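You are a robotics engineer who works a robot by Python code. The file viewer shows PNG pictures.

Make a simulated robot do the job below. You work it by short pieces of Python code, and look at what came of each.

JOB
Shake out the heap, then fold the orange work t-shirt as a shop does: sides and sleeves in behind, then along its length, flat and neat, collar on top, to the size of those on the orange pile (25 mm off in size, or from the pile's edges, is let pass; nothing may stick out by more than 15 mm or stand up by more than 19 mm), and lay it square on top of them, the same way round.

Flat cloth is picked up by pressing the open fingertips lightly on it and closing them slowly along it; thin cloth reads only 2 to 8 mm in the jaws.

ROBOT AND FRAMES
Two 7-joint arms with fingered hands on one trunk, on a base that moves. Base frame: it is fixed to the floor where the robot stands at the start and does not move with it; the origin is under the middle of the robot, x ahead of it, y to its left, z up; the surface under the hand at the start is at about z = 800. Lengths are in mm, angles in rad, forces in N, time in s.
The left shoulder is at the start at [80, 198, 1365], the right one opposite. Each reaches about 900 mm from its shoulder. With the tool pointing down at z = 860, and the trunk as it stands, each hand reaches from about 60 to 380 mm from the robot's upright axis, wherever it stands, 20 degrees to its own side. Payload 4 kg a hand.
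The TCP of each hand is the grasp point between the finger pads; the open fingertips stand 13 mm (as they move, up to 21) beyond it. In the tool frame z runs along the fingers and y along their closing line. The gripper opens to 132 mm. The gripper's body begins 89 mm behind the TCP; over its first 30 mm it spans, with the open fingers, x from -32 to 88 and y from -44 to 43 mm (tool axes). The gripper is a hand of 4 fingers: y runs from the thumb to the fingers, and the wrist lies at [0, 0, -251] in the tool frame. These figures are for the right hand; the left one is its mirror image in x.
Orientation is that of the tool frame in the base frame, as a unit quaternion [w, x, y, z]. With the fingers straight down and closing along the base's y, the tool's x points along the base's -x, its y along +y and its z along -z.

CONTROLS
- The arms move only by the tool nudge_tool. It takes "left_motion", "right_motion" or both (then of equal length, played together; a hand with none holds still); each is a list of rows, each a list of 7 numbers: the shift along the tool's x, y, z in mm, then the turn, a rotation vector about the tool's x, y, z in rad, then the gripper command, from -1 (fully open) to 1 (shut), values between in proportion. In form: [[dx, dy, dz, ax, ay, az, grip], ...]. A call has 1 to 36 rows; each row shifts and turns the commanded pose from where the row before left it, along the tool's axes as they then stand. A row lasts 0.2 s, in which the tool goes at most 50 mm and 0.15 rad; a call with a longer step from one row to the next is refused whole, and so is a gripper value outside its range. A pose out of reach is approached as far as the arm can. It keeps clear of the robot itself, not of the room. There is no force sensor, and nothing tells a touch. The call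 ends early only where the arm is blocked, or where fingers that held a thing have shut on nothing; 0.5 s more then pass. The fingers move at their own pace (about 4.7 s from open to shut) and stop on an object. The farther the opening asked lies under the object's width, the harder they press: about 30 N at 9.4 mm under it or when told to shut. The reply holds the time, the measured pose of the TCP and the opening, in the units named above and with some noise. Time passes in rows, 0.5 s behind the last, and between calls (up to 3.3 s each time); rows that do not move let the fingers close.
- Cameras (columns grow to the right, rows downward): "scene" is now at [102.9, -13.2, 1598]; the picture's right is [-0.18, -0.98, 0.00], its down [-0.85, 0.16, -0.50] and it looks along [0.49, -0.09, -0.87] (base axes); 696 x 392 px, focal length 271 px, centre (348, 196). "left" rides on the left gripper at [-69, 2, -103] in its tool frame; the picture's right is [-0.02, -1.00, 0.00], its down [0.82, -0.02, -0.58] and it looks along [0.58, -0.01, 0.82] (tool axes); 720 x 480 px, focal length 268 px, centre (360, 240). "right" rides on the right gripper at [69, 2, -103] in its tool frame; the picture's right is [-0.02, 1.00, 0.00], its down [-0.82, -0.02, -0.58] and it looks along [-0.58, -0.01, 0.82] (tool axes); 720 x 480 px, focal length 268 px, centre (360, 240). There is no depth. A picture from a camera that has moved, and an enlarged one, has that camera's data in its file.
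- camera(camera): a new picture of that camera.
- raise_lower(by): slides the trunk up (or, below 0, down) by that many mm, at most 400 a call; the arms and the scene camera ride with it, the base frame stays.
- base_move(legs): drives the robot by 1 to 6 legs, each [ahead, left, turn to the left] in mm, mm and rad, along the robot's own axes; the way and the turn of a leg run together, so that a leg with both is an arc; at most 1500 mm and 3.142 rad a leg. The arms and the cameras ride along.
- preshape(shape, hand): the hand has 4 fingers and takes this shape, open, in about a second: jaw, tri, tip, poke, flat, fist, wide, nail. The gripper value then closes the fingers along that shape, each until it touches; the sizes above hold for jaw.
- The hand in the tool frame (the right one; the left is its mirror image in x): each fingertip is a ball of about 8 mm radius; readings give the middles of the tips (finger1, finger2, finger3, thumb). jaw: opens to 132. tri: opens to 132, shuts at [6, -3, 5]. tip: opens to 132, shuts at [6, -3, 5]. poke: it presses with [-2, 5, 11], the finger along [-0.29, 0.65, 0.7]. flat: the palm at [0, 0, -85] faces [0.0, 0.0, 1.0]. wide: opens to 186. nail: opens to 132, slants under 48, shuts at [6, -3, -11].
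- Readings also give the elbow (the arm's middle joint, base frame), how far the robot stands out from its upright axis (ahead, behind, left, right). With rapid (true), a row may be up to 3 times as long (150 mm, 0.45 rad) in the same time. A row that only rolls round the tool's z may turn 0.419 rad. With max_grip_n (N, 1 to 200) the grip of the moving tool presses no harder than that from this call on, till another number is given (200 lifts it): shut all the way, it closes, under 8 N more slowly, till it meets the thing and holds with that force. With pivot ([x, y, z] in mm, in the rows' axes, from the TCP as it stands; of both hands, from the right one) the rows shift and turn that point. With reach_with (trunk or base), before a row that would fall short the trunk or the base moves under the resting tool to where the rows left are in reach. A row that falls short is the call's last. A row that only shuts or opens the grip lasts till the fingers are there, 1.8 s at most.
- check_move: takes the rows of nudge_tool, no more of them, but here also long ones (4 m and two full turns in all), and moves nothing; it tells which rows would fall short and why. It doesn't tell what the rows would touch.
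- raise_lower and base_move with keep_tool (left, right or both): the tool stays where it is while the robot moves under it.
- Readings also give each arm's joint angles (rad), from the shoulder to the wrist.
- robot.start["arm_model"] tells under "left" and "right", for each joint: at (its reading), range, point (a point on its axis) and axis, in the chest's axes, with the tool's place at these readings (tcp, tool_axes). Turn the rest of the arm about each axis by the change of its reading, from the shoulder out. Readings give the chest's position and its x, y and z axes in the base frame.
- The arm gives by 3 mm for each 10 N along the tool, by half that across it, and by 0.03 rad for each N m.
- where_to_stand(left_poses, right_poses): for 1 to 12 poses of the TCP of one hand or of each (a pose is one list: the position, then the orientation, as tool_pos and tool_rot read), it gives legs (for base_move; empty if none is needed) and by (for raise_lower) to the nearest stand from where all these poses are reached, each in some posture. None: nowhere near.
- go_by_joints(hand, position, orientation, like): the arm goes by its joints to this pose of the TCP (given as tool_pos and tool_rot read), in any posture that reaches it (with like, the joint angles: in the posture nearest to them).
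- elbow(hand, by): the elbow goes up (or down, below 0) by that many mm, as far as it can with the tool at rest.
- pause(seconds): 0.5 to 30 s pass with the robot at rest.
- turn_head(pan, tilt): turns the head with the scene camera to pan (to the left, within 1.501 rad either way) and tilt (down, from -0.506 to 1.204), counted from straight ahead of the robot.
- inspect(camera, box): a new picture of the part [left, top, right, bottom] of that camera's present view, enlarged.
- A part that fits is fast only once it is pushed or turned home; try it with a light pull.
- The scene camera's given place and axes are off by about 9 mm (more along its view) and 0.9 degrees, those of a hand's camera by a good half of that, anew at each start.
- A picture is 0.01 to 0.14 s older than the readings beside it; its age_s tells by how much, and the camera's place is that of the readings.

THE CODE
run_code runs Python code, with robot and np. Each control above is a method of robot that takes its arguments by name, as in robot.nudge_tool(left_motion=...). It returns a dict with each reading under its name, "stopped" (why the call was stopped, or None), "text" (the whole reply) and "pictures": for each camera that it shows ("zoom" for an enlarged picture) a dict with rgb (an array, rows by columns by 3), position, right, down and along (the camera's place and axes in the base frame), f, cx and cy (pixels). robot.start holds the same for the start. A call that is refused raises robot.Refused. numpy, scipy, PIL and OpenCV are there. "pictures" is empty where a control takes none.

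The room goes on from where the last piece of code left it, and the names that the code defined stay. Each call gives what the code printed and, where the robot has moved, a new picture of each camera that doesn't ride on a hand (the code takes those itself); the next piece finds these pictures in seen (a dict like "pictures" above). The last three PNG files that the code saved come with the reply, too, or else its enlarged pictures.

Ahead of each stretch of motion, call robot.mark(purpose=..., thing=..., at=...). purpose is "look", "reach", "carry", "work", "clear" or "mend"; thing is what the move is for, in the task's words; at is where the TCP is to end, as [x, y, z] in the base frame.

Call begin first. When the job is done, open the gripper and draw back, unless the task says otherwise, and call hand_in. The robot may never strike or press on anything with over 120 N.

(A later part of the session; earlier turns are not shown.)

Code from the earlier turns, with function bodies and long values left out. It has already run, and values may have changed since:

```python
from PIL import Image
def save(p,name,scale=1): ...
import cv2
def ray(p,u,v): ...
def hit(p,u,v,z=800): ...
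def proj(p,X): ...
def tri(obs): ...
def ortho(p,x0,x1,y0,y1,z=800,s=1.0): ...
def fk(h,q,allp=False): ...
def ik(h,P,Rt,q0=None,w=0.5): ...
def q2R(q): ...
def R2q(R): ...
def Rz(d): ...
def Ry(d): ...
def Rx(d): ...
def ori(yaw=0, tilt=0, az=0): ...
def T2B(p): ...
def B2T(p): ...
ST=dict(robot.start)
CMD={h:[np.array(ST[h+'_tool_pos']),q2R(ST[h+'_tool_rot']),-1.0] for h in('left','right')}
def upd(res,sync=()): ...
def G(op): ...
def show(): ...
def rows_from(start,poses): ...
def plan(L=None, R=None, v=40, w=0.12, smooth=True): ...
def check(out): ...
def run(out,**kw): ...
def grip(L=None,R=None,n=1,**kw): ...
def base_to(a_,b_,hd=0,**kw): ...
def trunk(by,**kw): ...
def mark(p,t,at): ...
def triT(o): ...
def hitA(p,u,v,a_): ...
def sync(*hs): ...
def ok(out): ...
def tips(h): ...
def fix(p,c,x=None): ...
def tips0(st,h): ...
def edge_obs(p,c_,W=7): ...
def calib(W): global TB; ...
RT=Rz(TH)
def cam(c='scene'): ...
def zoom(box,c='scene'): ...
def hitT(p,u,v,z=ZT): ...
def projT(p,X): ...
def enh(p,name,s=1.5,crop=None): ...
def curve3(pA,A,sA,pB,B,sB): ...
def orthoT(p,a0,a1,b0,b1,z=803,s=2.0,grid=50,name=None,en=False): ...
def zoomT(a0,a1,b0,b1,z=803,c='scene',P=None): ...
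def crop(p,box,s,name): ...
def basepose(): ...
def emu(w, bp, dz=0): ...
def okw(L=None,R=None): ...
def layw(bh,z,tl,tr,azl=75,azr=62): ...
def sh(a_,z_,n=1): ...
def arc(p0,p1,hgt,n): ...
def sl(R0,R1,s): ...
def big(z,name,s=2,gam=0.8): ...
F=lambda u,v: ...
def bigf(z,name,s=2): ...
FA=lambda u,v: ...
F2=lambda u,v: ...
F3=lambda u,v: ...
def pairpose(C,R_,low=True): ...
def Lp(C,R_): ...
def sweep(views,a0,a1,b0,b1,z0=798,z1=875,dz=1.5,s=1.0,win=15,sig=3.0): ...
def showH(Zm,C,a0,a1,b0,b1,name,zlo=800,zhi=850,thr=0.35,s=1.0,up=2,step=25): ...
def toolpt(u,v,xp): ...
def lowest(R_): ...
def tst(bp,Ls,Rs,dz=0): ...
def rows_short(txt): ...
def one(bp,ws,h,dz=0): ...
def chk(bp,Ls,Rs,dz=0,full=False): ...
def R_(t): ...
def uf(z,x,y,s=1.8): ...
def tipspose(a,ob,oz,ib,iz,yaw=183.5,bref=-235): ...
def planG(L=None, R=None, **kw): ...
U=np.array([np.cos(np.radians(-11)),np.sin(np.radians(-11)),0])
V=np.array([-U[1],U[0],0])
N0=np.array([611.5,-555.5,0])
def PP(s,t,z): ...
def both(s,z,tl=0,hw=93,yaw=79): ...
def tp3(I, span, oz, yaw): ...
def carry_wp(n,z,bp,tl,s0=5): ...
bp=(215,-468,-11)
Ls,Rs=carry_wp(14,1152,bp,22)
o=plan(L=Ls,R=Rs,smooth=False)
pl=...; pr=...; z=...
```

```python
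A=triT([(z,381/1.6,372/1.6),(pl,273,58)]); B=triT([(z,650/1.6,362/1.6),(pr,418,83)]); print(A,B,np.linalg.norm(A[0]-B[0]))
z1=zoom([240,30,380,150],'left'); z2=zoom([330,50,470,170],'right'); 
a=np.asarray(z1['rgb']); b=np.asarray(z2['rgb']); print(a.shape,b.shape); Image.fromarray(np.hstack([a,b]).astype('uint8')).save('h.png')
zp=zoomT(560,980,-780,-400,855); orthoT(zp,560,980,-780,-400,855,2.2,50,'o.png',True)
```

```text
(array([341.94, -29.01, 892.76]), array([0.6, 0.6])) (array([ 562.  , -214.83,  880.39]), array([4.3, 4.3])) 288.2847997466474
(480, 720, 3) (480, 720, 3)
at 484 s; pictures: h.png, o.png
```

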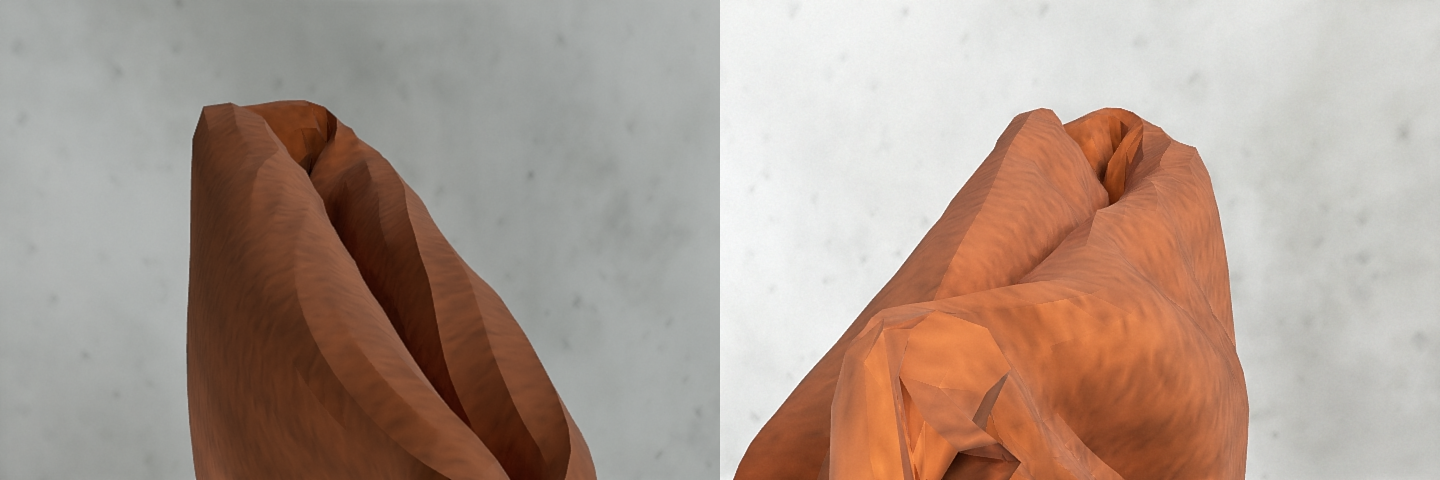

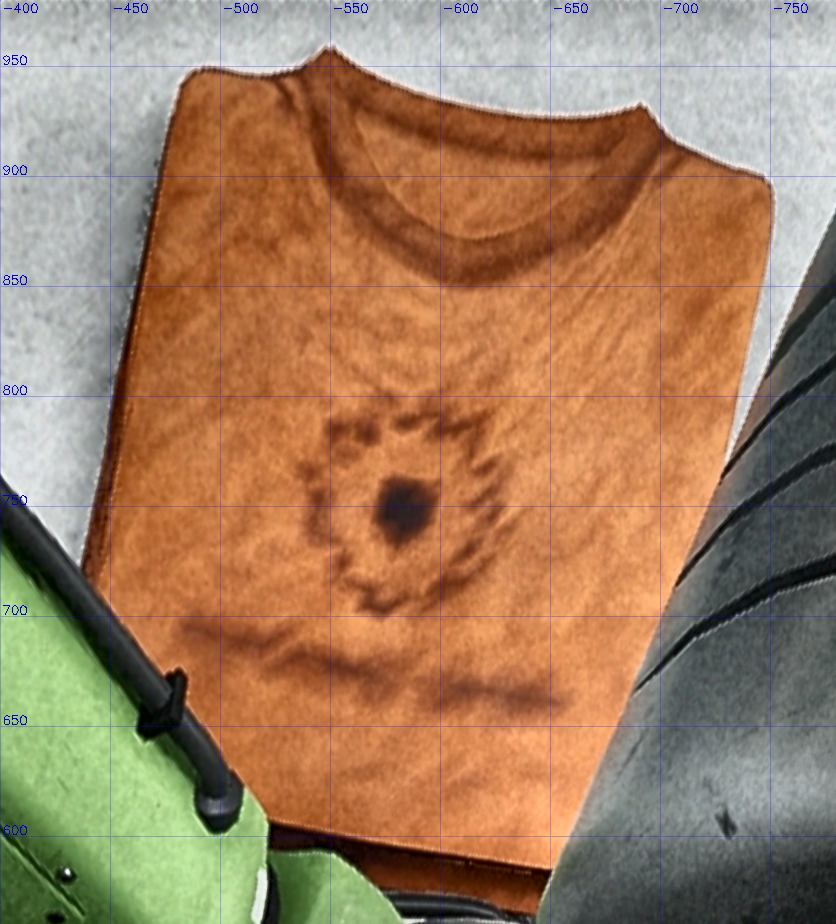

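```python
mark('carry','folded orange t-shirt',PP(5,0,1152))
base_to(215,-468,-11); show()
def T2P(X): X=np.array(X,float); return np.array([(X-N0)@U,(X-N0)@V,X[2]])
print(T2P(B2T(ST['left_tool_pos'])),T2P(B2T(ST['right_tool_pos'])))
def orthoP(p,s0,s1,t0,t1,z,s=2.0,grid=50,name=None,en=True,outline=True):
    xs=s1-np.arange(int((s1-s0)*s))/s; ys=t1-np.arange(int((t1-t0)*s))/s
    X,Y=np.meshgrid(xs,ys,indexing='ij'); P=N0+X[...,None]*U+Y[...,None]*V+np.array([0,0,z])
    uv=projT(p,P).astype(np.float32); uv[((P@RT.T-p['position'])@p['along'])<=0]=-10
    im=cv2.remap(np.asarray(p['rgb']).astype('uint8'),uv[...,0],uv[...,1],cv2.INTER_CUBIC)
    if en:
        lab=cv2.cvtColor(im,cv2.COLOR_RGB2LAB); lab[...,0]=cv2.createCLAHE(2,(4,4)).apply(lab[...,0]); im=cv2.cvtColor(lab,cv2.COLOR_LAB2RGB)
    if grid:
        ov=im.copy()
        for A in range(int(np.ceil(s0/grid))*grid,int(s1)+1,grid): y=int(round((s1-A)*s)); cv2.line(ov,(0,y),(im.shape[1],y),(0,0,255),1)
        for B in range(int(np.ceil(t0/grid))*grid,int(t1)+1,grid): x=int(round((t1-B)*s)); cv2.line(ov,(x,0),(x,im.shape[0]),(0,0,255),1)
        im=cv2.addWeighted(im,.75,ov,.25,0)
        for A in range(int(np.ceil(s0/grid))*grid,int(s1)+1,grid): cv2.putText(im,str(A),(2,int((s1-A)*s)-2),0,.42,(0,0,200),1)
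        for B in range(int(np.ceil(t0/grid))*grid,int(t1)+1,grid): cv2.putText(im,str(B),(int((t1-B)*s)+2,12),0,.42,(0,0,200),1)
        if outline:
            pts=np.array([[(t1-t)*s,(s1-x)*s] for x,t in((0,136),(320,136),(320,-136),(0,-136))]).round().astype('int32'); cv2.polylines(im,[pts],True,(0,220,0),1)
    if name: Image.fromarray(im).save(name)
    return im
pl=cam('left'); pr=cam('right')
Image.fromarray(np.hstack([pl['rgb'],pr['rgb']]).astype('uint8')).save('h.png')
z=zoom([230,80,490,300]); big(z,'z.png',1.6)
Image.fromarray(np.hstack([orthoP(q,-60,370,-180,180,855,1.5) for q in (pl,z,pr)])).save('o.png')
```

```text
t 487.5 stopped None base T [ 217.53 -463.4 ] hdg -11.4 chest z 1430.5
left T [ 631.72 -461.88 1151.9 ] cmd [ 631.72 -461.88 1151.9 ] z [ 0.36 -0.08 -0.93] y [-0.91  0.18 -0.37] open 9.1 q [-0.443, -0.93, 1.604, 1.58, 2.044, 2.433, -0.569] elb [ 330.65 -286.63 1221.  ]
right T [ 595.1  -646.12 1152.8 ] cmd [ 595.1  -646.12 1152.8 ] z [ 0.36 -0.08 -0.93] y [-0.91  0.19 -0.37] open 11.2 q [-0.391, -0.784, 1.419, 1.712, 1.881, 2.642, -0.798] elb [ 265.03 -673.21 1198.  ]
[   1.99   95.76 1151.9 ] [   1.19  -92.08 1152.8 ]
at 488 s; pictures: scene, h.png, z.png, o.png
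```

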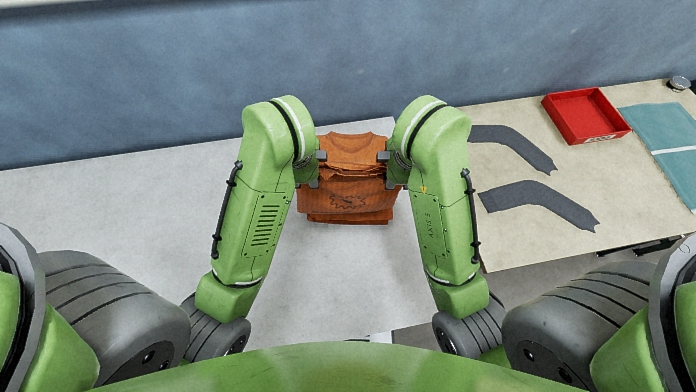

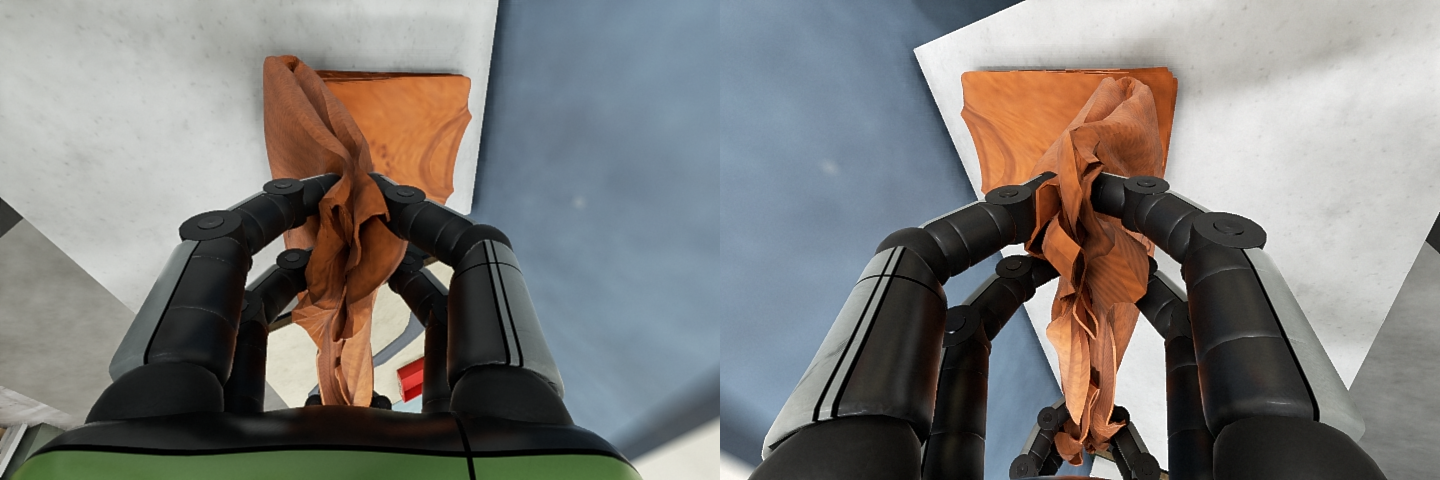

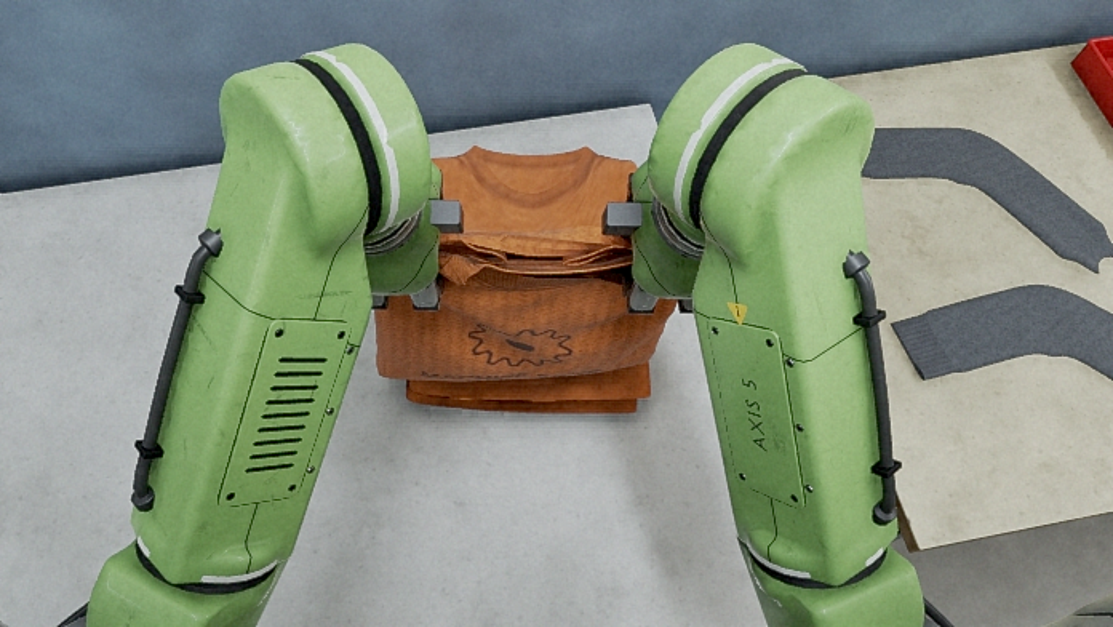

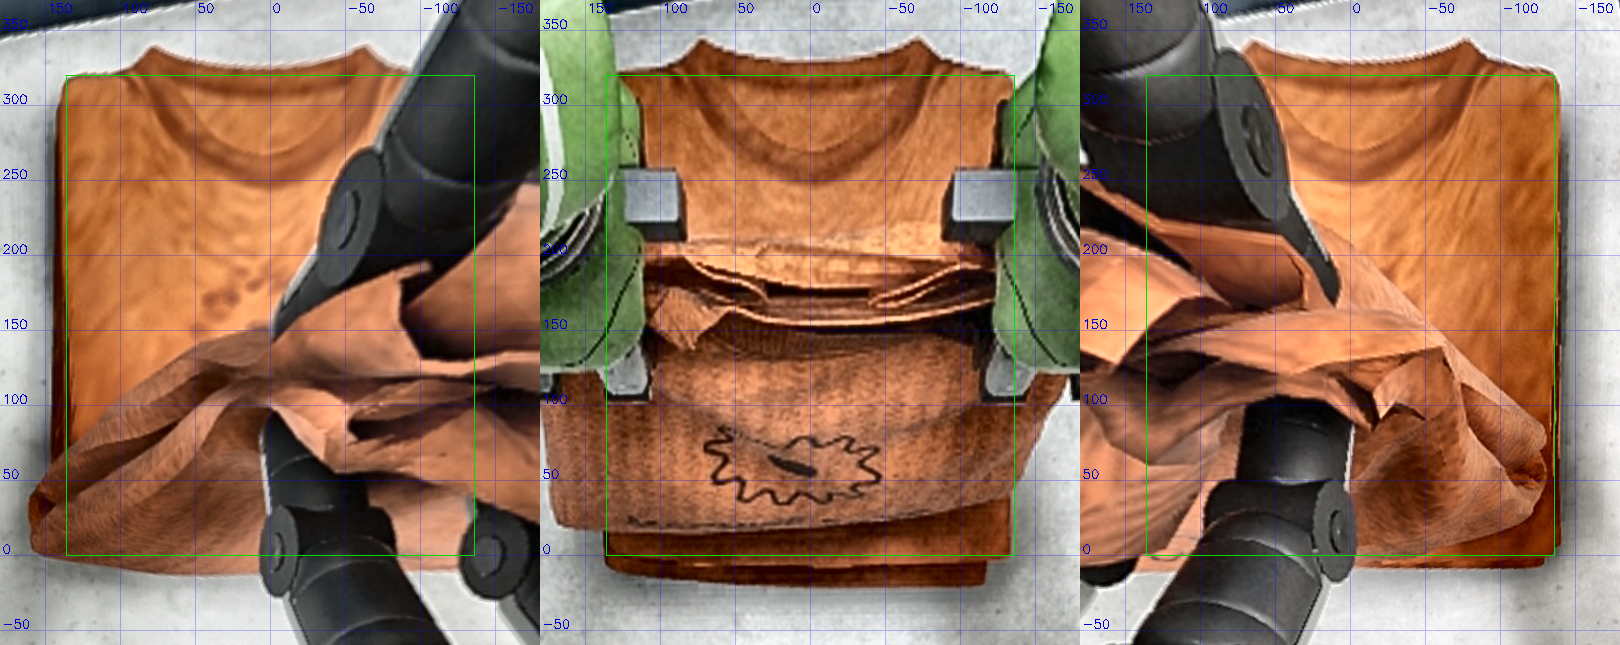

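```python
zh=zoom([285,170,420,240]); z1=zoom([220,30,360,150],'left'); z2=zoom([350,50,490,170],'right')
big(zh,'z.png',1.8)
Image.fromarray(np.hstack([z1['rgb'],z2['rgb']]).astype('uint8')).save('h.png')
for q in (zh,z1,z2): print(T2P(B2T(q['position'])))
```

```text
[-307.6    16.08 1655.84]
[ -35.97  167.32 1255.52]
[ -39.54 -156.06 1245.84]
at 492 s; pictures: z.png, h.png
```

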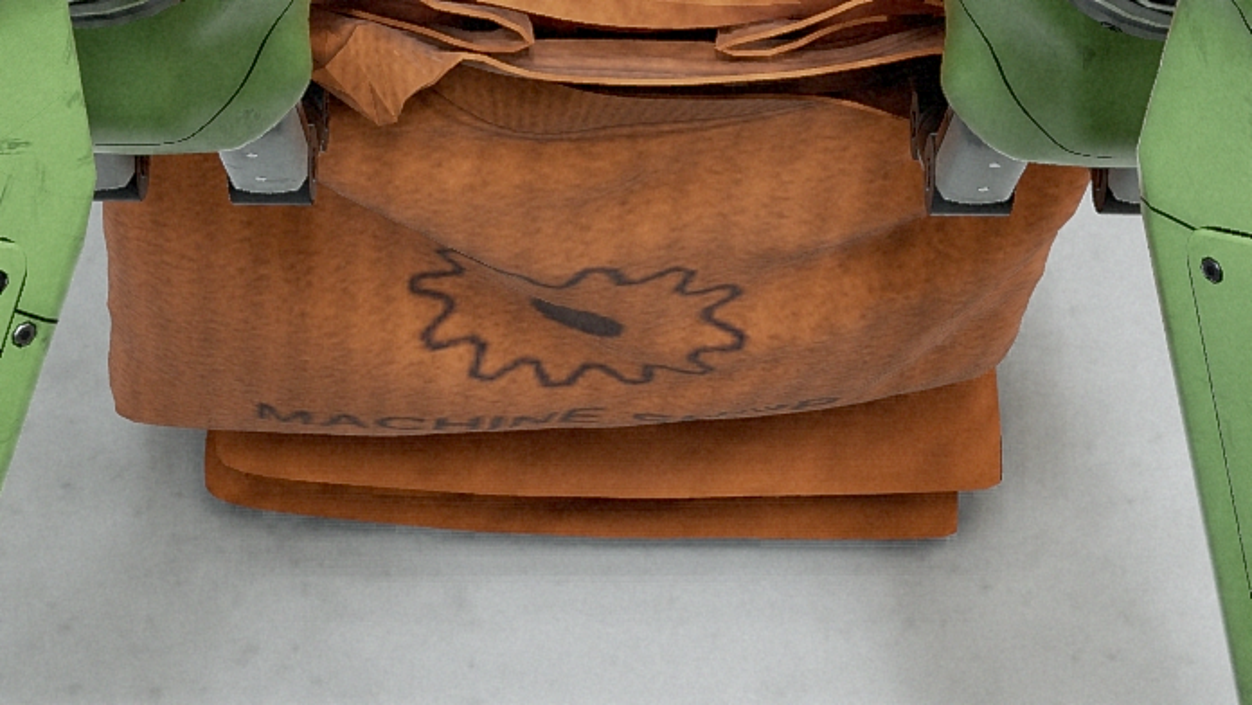

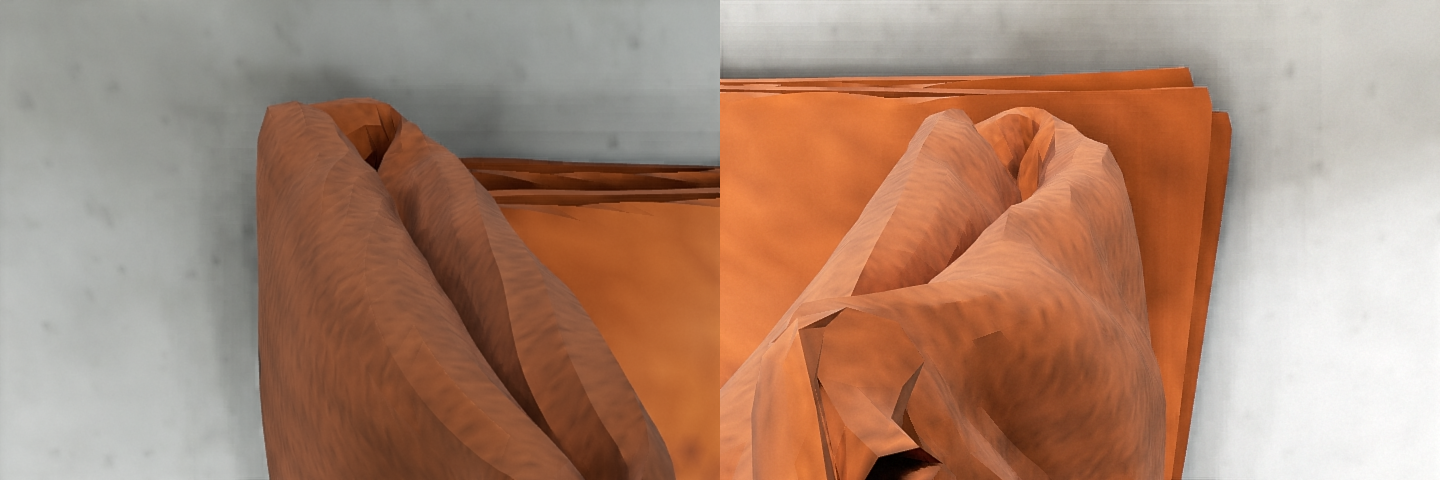

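```python
A=triT([(zh,117/1.8,410/1.8),(z1,268,106)]); B=triT([(zh,1000/1.8,365/1.8),(z2,385,145)]); print(T2P(A[0]),A[1],T2P(B[0]),B[1])
for u,v in((117,410),(250,432),(400,437),(550,430),(700,420),(850,400),(1000,365)):
    print(u,T2P(hitT(zh,u/1.8,v/1.8,895)).round(0))
for q,u,v in((z1,268,106),(z1,340,99),(z1,395,108),(z2,385,145),(z2,310,108),(z2,232,110)): print(T2P(hitT(q,u,v,890)).round(0))
print('pile near-right top corner',T2P(triT([(zh,1000/1.8,483/1.8),(z2,488,88)])[0]))
```

```text
[  0.7  159.42 905.32] [0.6 0.6] [  18.7  -125.22  909.62] [0.6 0.6]
117 [  5. 161. 895.]
250 [ -2. 117. 895.]
400 [ -3.  68. 895.]
550 [ -0.  20. 895.]
700 [  4. -29. 895.]
850 [ 12. -78. 895.]
1000 [  25. -128.  895.]
[  2. 160. 890.]
[ 21. 162. 890.]
[ 36. 160. 890.]
[  23. -123.  890.]
[  45. -132.  890.]
[  69. -132.  890.]
pile near-right top corner [   0.4  -134.22  849.44]
at 492 s; pictures: none, as the robot has not moved
```

```python
def pair(s,t,z,tl,rot=0,hw=94,g=1,n=None,dz=0):
    az=79+rot; d=Rz(az)@np.array([hw,0,0]); R=ori(az,tl,az-90); m=PP(s,t,z)
    a=(m+d+[0,0,dz],R,g); b=(m-d-[0,0,dz],R,g)
    return (a+(n,),b+(n,)) if n else (a,b)
sync()
W=[pair(-20,-11,1143,22,-5,n=4),pair(-21,-11,1141,22,-5,n=2),pair(-20,-11,1122,22,-5,n=3),pair(20,-10,1111,18,-4.5,n=3),pair(90,-7,1080,12,-3.5,n=4)]
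o=plan(L=[w[0] for w in W],R=[w[1] for w in W]); print(ok(o))
W2=W+[pair(160,-4,1026,6,-2),pair(215,0,963,0,-1),pair(252,2,897,0,0)]
print(okw(L=[w[0] for w in W2],R=[w[1] for w in W2]))
if ok(o)[0]:
    mark('carry','folded orange t-shirt',PP(252,96,897))
    run(o); show()
    pl=cam('left'); pr=cam('right')
    Image.fromarray(np.hstack([pl['rgb'],pr['rgb']]).astype('uint8')).save('h.png')
    zh=zoom([270,130,430,240]); big(zh,'z.png',1.6)
    Image.fromarray(np.hstack([orthoP(q,-60,370,-180,180,868,1.5) for q in (pl,zh,pr)])).save('o.png')
```

```text
(True, '')
(False, 'left hand would fall short: row 8 (row 8: the arm is stretched; short by 4.0 mm and 0.0 rad; the last pose is in reach with the trunk moved by -50.0 mm; with reach_with t | right hand would fall short: row 8 (row 8: the arm is stretched; short by 4.0 mm and 0.0 rad; the last pose is in reach with the trunk moved by -150.0 mm; with reach_with')
t 499.7 stopped None base T [ 217.62 -463.37] hdg -11.4 chest z 1430.4
left T [ 721.88 -488.93 1079.6 ] cmd [ 722.05 -488.54 1080.  ] z [ 0.2  -0.05 -0.98] y [-0.95  0.25 -0.21] open 8.8 q [-0.309, -0.351, 1.326, 1.108, 2.176, 2.402, -0.679] elb [ 421.6  -337.37 1208.  ]
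right T [ 675.3  -671.37 1079.8 ] cmd [ 674.98 -670.55 1080.  ] z [ 0.2  -0.05 -0.98] y [-0.95  0.24 -0.21] open 11.5 q [-0.248, -0.335, 1.178, 1.316, 2.037, 2.564, -0.764] elb [ 348.8  -670.29 1187.  ]
at 500 s; pictures: scene, h.png, z.png, o.png
```

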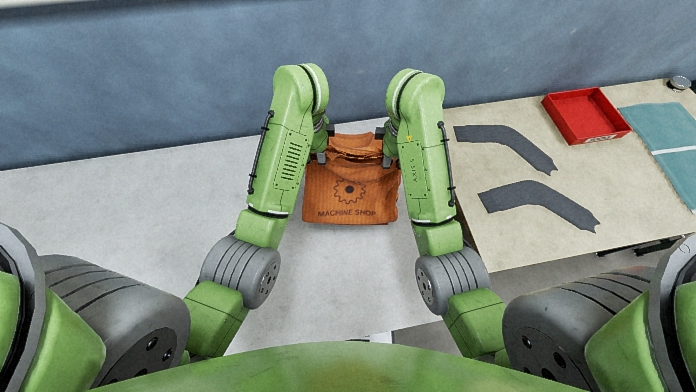

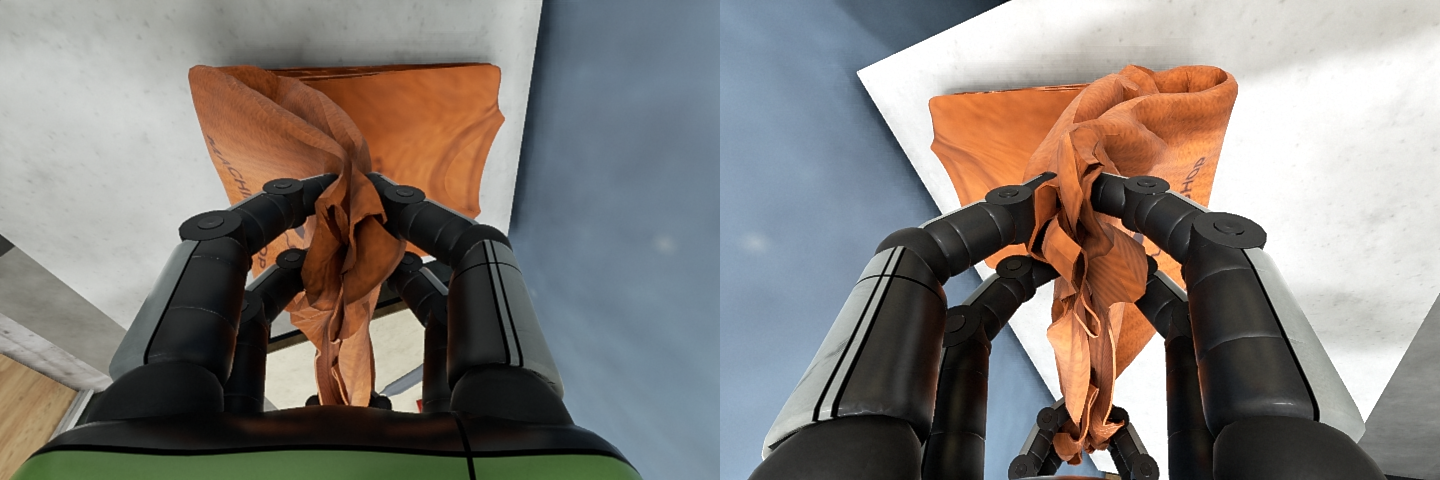

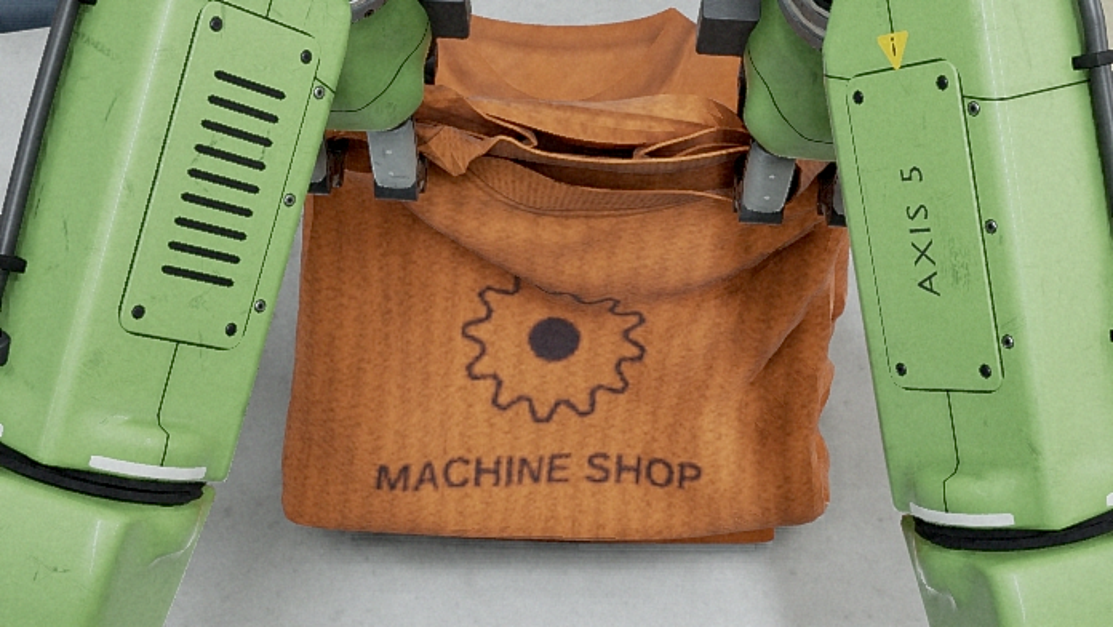

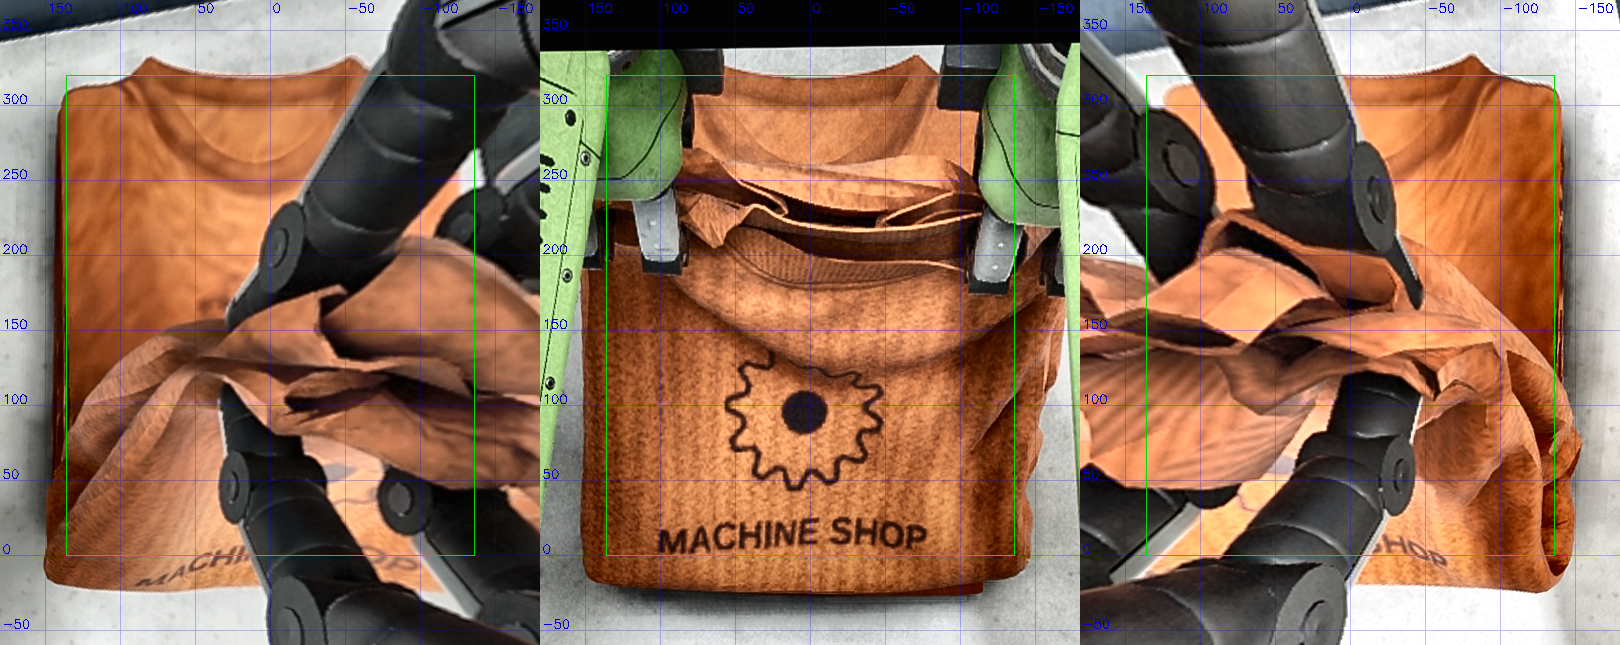

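```python
W=[pair(136,-5,1078,9,-2.5,n=4)]
o=plan(L=[w[0] for w in W],R=[w[1] for w in W]); print(ok(o))
def look3(z=868,box=(270,120,430,240)):
    global pl,pr,zh
    pl=cam('left'); pr=cam('right')
    Image.fromarray(np.hstack([pl['rgb'],pr['rgb']]).astype('uint8')).save('h.png')
    zh=zoomT(540,990,-790,-390,860); big(zh,'z.png',1.6)
    Image.fromarray(np.hstack([orthoP(q,-60,370,-180,180,z,1.5) for q in (pl,zh,pr)])).save('o.png')
if ok(o)[0]:
    run(o); show(); look3()
```

```text
(True, '')
t 502.4 stopped None base T [ 217.62 -463.37] hdg -11.4 chest z 1430.3
left T [ 766.58 -495.81 1076.7 ] cmd [ 765.99 -494.96 1078.  ] z [ 0.16 -0.03 -0.99] y [-0.96  0.23 -0.16] open 8.8 q [-0.272, -0.105, 1.227, 0.909, 2.196, 2.391, -0.689] elb [ 466.17 -355.63 1223.1 ]
right T [ 723.05 -679.09 1076.1 ] cmd [ 722.1  -677.76 1078.  ] z [ 0.16 -0.03 -0.99] y [-0.96  0.23 -0.16] open 11.5 q [-0.211, -0.094, 1.086, 1.114, 2.089, 2.536, -0.784] elb [ 399.77 -673.59 1201.  ]
at 503 s; pictures: scene, h.png, z.png, o.png
```

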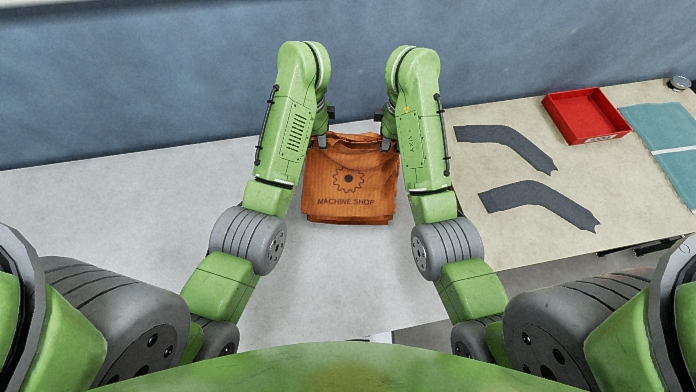

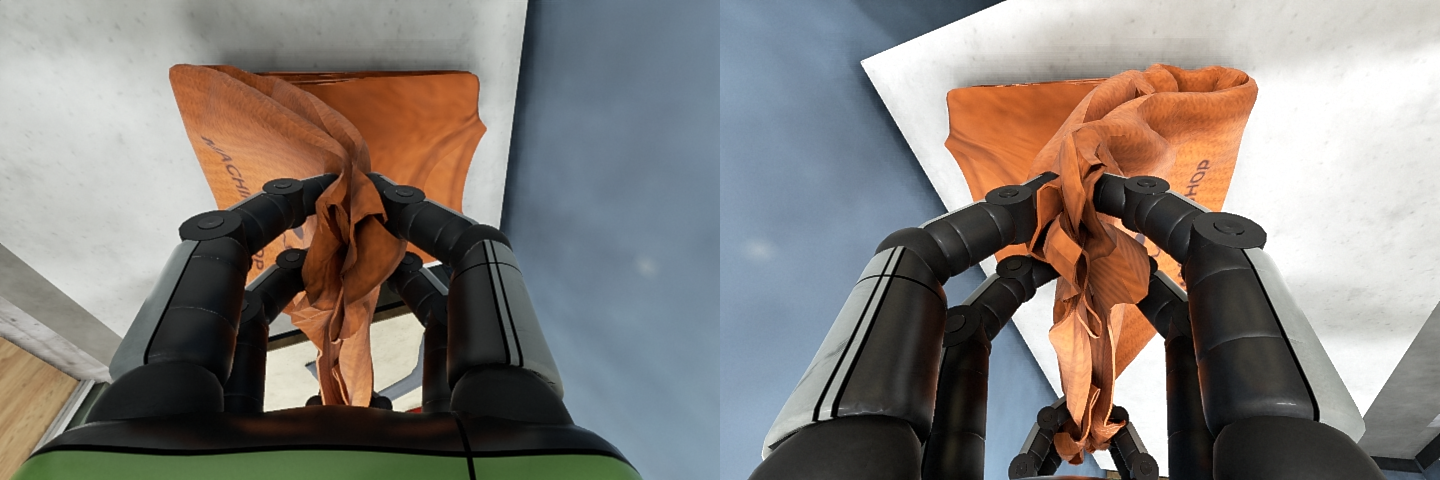

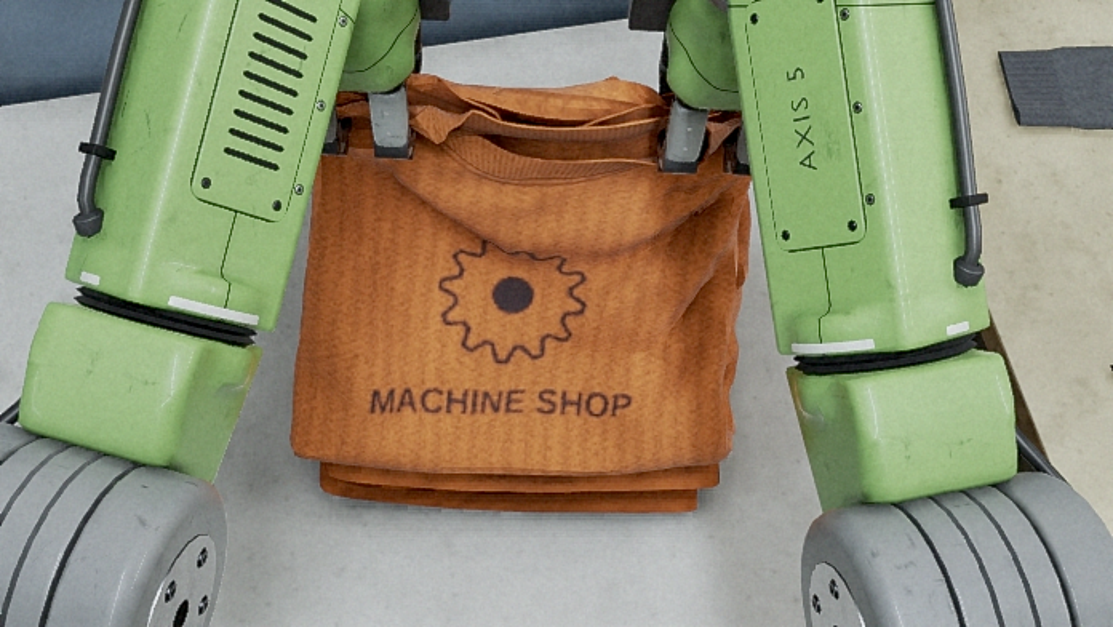

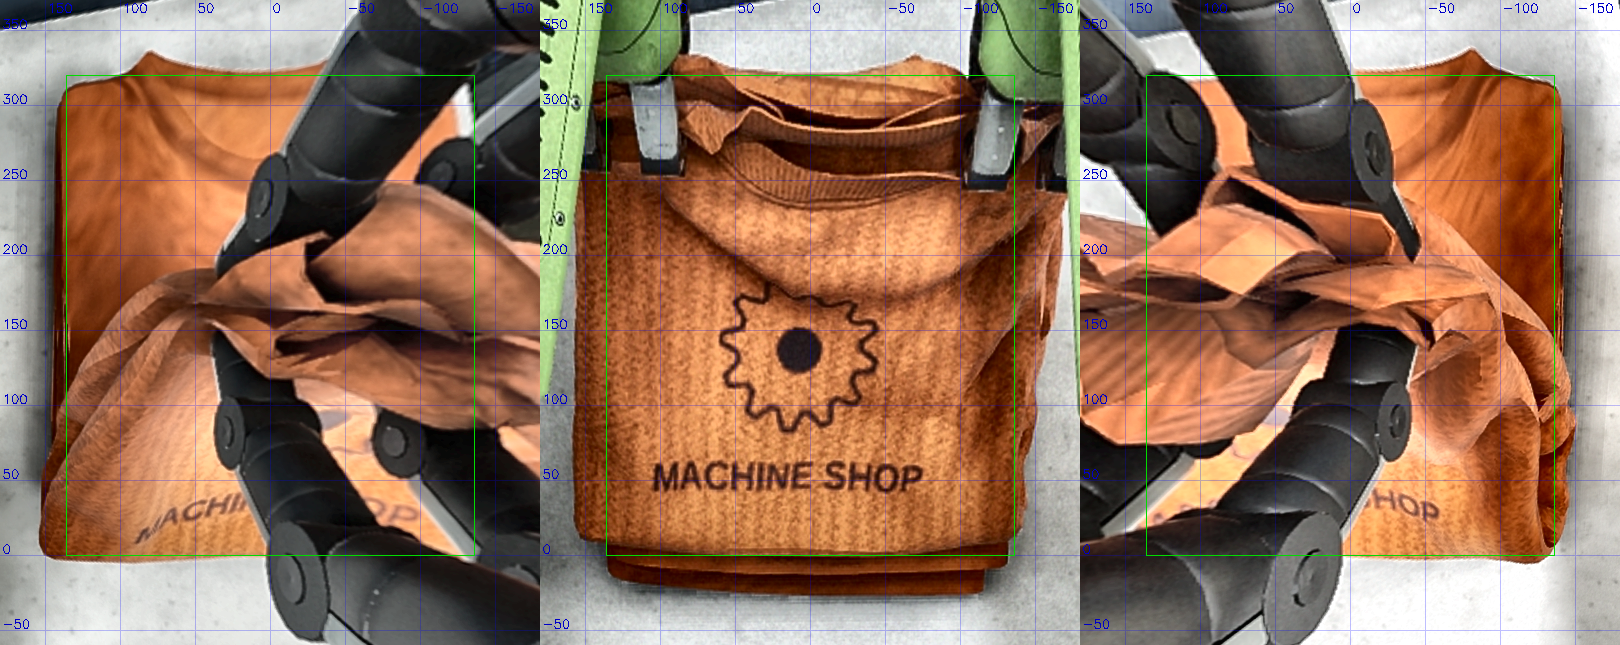

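```python
W=[pair(176,-2,1022,5,-0.5,n=4),pair(214,0,962,1,1,n=4)]
o=plan(L=[w[0] for w in W],R=[w[1] for w in W]); print(ok(o))
if ok(o)[0] and run(o):
    trunk(-130,keep_tool='both'); show(); look3(872)
    for tl in (0,-8,-15):
        W2=[pair(250,1,905,tl,1.5),pair(290,1,905,tl,1.5),pair(325,1,935,min(0,tl+8),1.5)]
        print(tl,okw(L=[w[0] for w in W2],R=[w[1] for w in W2]))
```

```text
(True, '')
t 509.8 stopped None base T [ 217.62 -463.37] hdg -11.4 chest z 1391.1
left T [ 837.99 -505.07  961.7 ] cmd [ 837.99 -505.07  961.7 ] z [ 0.01 -0.   -1.  ] y [-0.98  0.17 -0.02] open 8.0 q [-0.211, 0.426, 0.672, 0.658, 2.386, 2.161, -0.518] elb [ 548.5  -381.83 1194.  ]
right T [ 805.71 -689.91  962.  ] cmd [ 805.71 -689.91  962.  ] z [ 0.02 -0.01 -1.  ] y [-0.98  0.18 -0.02] open 11.2 q [-0.176, 0.48, 0.504, 0.824, 2.335, 2.238, -0.646] elb [ 492.23 -680.34 1179.  ]
0 (False, 'left hand would fall short: row 2, 3 (row 2: the arm is stretched; short by 18.0 mm and 0.0 rad; no clear posture reaches the last pose from here; it does with the base 1 | right hand would fall short: row 2, 3 (row 2: the arm is stretched; short by 21.0 mm and 0.0 rad; no clear posture reaches the last pose from here; it does with the base ')
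-8 (False, 'left hand would fall short: row 1, 2, 3 (row 1: the arm is stretched; short by 10.0 mm and 0.017 rad; no clear posture reaches the last pose from here; it does with the b | right hand would fall short: row 1, 2, 3 (row 1: the arm is stretched; short by 12.0 mm and 0.035 rad; no clear posture reaches the last pose from here; it does with the ')
-15 (False, 'left hand would fall short: row 1, 2, 3 (row 1: the arm is stretched; short by 25.0 mm and 0.105 rad; no clear posture reaches the last pose from here; it does with the b | right hand would fall short: row 1, 2, 3 (row 1: the arm is stretched; short by 27.0 mm and 0.105 rad; no clear posture reaches the last pose from here; it does with the ')
at 510 s; pictures: scene, h.png, z.png, o.png
```

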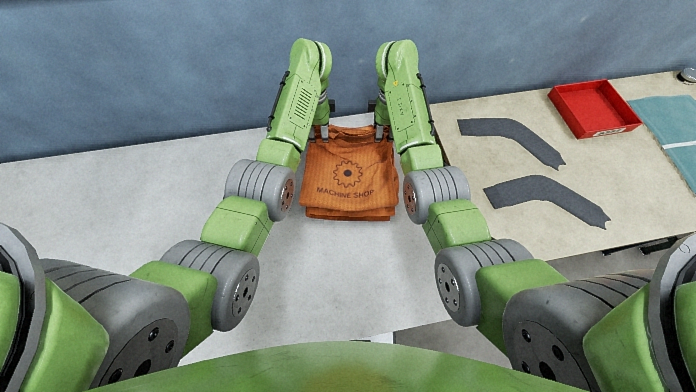

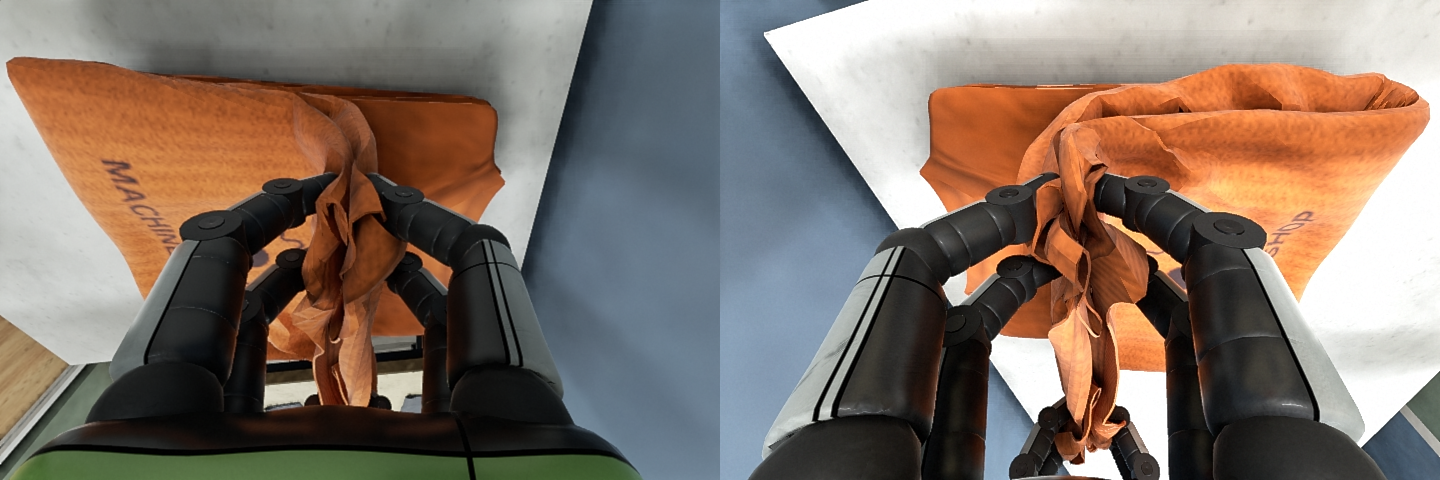

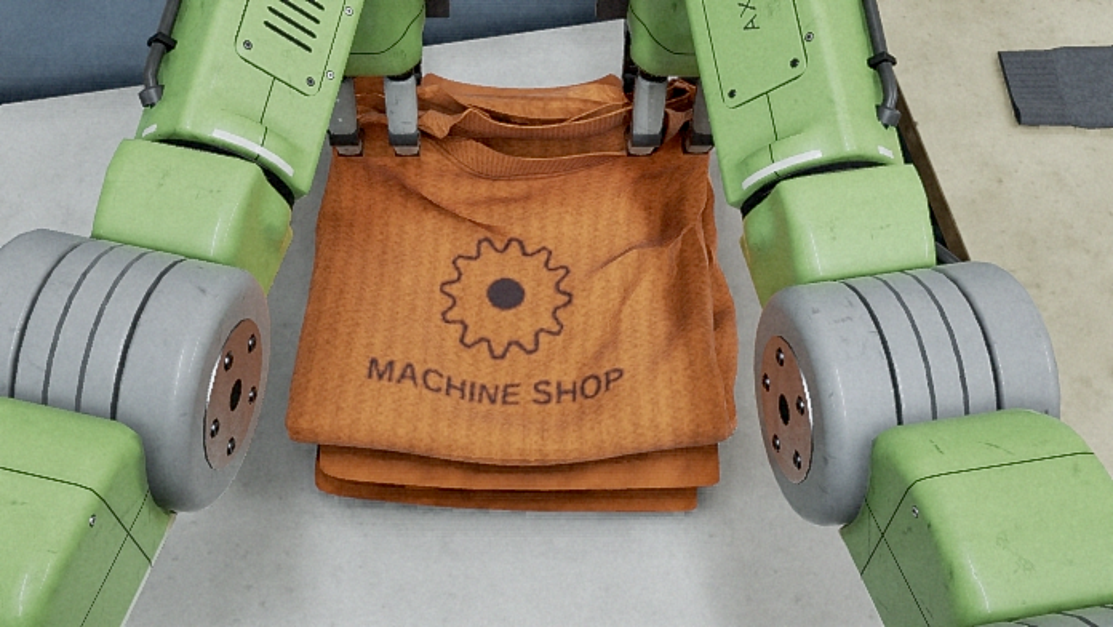

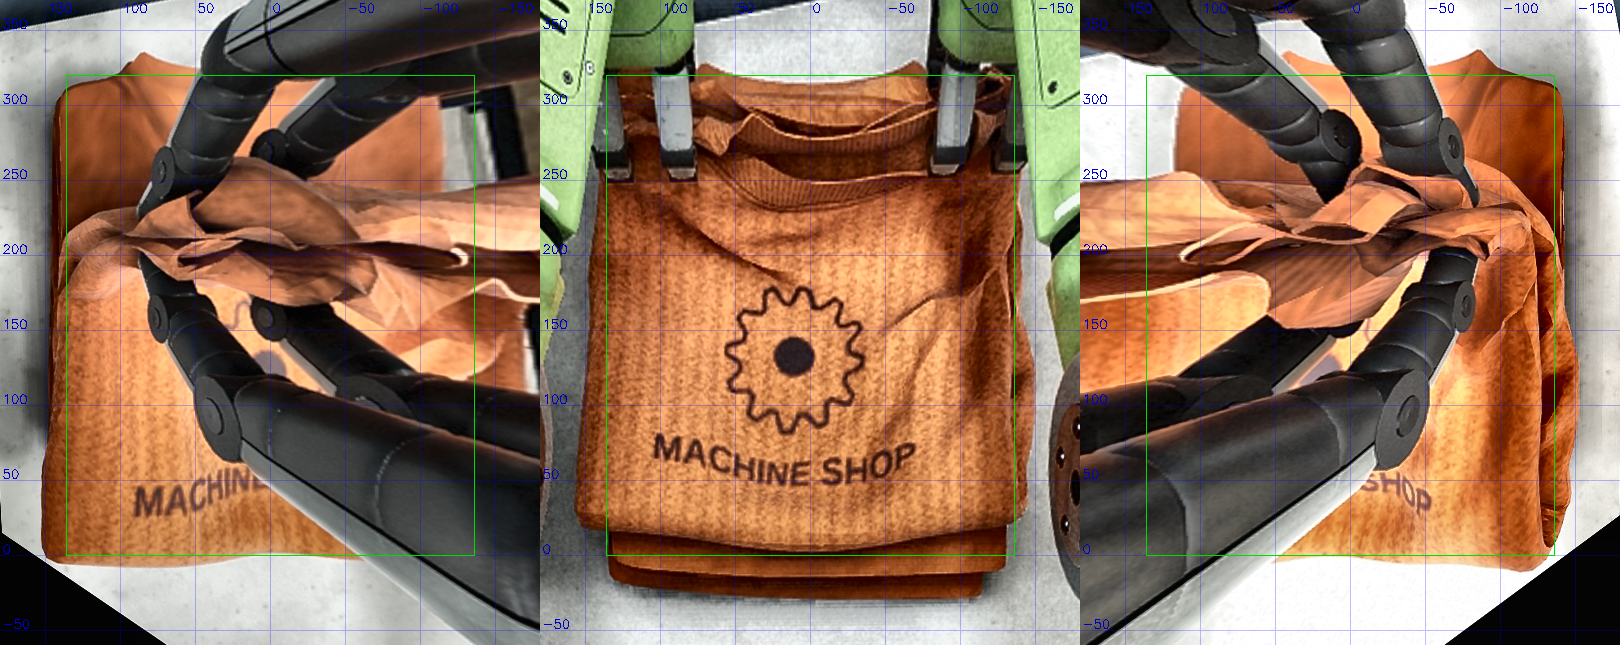

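```python
print(ST.get('text'))
bpn=tuple(basepose())
for da,dz in ((0,-60),(0,-110),(25,-60),(25,-110),(40,0),(40,-60)):
  for tl in (0,-8):
    W2=[pair(250,1,905,tl,1.5),pair(290,1,905,tl,1.5),pair(325,1,935,min(0,tl+8),1.5)]
    bp=(bpn[0]+da*U[0],bpn[1]+da*U[1],bpn[2])
    print(da,dz,tl,chk(bp,[w[0] for w in W2],[w[1] for w in W2],dz))
```

```text
time: 509.8
left_tool_pos: [623.3, -754.2, 961.7]
left_tool_rot: [0.003, -0.505, 0.863, -0.007]
left_opening: 8.0
left_shape: jaw
left_fingertips: [[-18.3, 10.3, 3.8], [17.6, 9.7, 4.1], [18.2, -9.7, 2.5], [-18.6, -8.4, 3.7]]
left_joint angles: [-0.211, 0.426, 0.672, 0.658, 2.386, 2.161, -0.518]
left_elbow: [391.0, -542.0, 1194.0]
right_tool_pos: [531.6, -917.9, 962.0]
right_tool_rot: [0.003, -0.504, 0.864, -0.009]
right_opening: 11.2
right_shape: jaw
right_fingertips: [[18.7, 7.8, 2.5], [-17.5, 9.5, 4.0], [-18.0, -9.5, 3.1], [17.7, -9.6, 2.6]]
right_joint angles: [-0.176, 0.48, 0.504, 0.824, 2.335, 2.238, -0.646]
right_elbow: [239.0, -805.0, 1179.0]
right hand out of reach, approached as far as the arm can: row 1
trunk travel left (down, up): [-801.0, 39.0]
robot x, y, heading: [51.8, -509.3, -0.537]
stands out: [680.0, 280.0, 280.0, 280.0]
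chest position: [53.0, -513.3, 1391.1]
chest axes: [[0.8599, -0.5105, -0.0034], [0.5105, 0.8599, 0.0001], [0.0029, -0.0018, 1.0]]
head pan, tilt: [0.0, 1.101]
0 -60 0 L[3|the arm is stretched|41,0.00] R[3|the arm is stretched|47,0.00] 
0 -60 -8 L[2, 3|the arm is stretched|34,0.00] R[2, 3|the arm is stretched|37,0.00] 
0 -110 0 L[3|the arm is stretched|23,0.00] R[3|the arm is stretched|28,0.00] 
0 -110 -8 L[2, 3|the arm is stretched|21,0.00] R[2, 3|the arm is stretched|25,0.00] 
25 -60 0 R[3|the arm is stretched|5,0.00] 
25 -60 -8 L[2|the arm is stretched|8,0.00] R[2|the arm is stretched|12,0.00] 
25 -110 0 ok
25 -110 -8 ok
40 0 0 R[3|the arm is stretched|8,0.00] 
40 0 -8 L[2|the arm is stretched|14,0.00] R[2, 3|the arm is stretched|18,0.00] 
40 -60 0 ok
40 -60 -8 ok
at 510 s; pictures: scene
```

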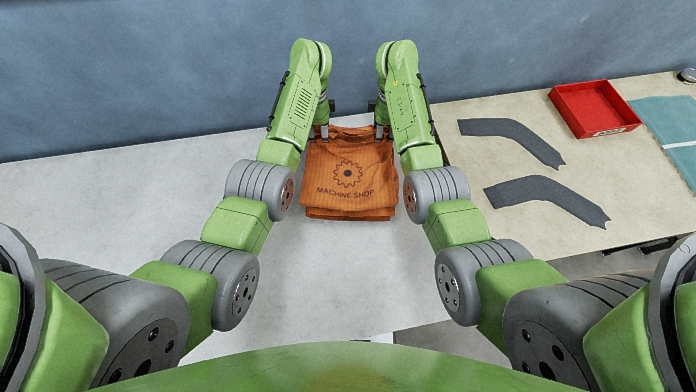

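```python
mark('carry','folded orange t-shirt',PP(250,95,902))
b=basepose(); base_to(b[0]+24*U[0],b[1]+24*U[1],b[2]); show()
trunk(-58); show()
W=[pair(250,0,902,0,1.5,n=2)]
o=plan(L=[w[0] for w in W],R=[w[1] for w in W]); print(ok(o))
if ok(o)[0] and run(o):
    show(); look3(880)
    print(T2P(B2T(ST['left_tool_pos'])),T2P(B2T(ST['right_tool_pos'])))
```

```text
t 511.4 stopped None base T [ 237.44 -468.49] hdg -11.2 chest z 1391.1
left T [ 864.41 -510.31  959.8 ] cmd [ 864.41 -510.31  959.8 ] z [ 0.01 -0.   -1.  ] y [-0.98  0.17 -0.01] open 8.0 q [-0.209, 0.429, 0.67, 0.656, 2.388, 2.159, -0.518] elb [ 573.23 -385.86 1194.  ]
right T [ 832.11 -695.37  960.1 ] cmd [ 832.11 -695.37  960.1 ] z [ 0.01 -0.   -1.  ] y [-0.98  0.18 -0.02] open 11.2 q [-0.175, 0.482, 0.501, 0.82, 2.337, 2.236, -0.646] elb [ 516.35 -685.65 1179.  ]
t 512.8 stopped None base T [ 237.35 -468.52] hdg -11.2 chest z 1333.6
left T [ 861.81 -509.85  904.3 ] cmd [ 861.81 -509.85  904.3 ] z [ 0.02 -0.   -1.  ] y [-0.98  0.17 -0.02] open 8.0 q [-0.209, 0.428, 0.672, 0.66, 2.388, 2.159, -0.517] elb [ 572.29 -386.19 1136.  ]
right T [ 829.37 -694.53  905.1 ] cmd [ 829.37 -694.53  905.1 ] z [ 0.02 -0.   -1.  ] y [-0.98  0.18 -0.02] open 11.2 q [-0.176, 0.482, 0.497, 0.831, 2.334, 2.241, -0.648] elb [ 516.35 -685.65 1121.  ]
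(True, '')
t 514.1 stopped None base T [ 237.35 -468.52] hdg -11.2 chest z 1333.6
left T [ 872.81 -510.97  901.3 ] cmd [ 872.42 -510.49  902.  ] z [-0. -0. -1.] y [-0.99  0.16  0.  ] open 8.0 q [-0.202, 0.518, 0.599, 0.602, 2.412, 2.126, -0.496] elb [ 586.26 -389.77 1146.  ]
right T [ 841.85 -695.66  901.  ] cmd [ 841.39 -695.91  902.  ] z [-0. -0. -1.] y [-0.99  0.17  0.  ] open 11.2 q [-0.173, 0.581, 0.424, 0.752, 2.37, 2.189, -0.63] elb [ 531.54 -686.67 1134.  ]
[248.01  93.57 901.3 ] [252.86 -93.63 901.  ]
at 514 s; pictures: scene, h.png, z.png, o.png
```

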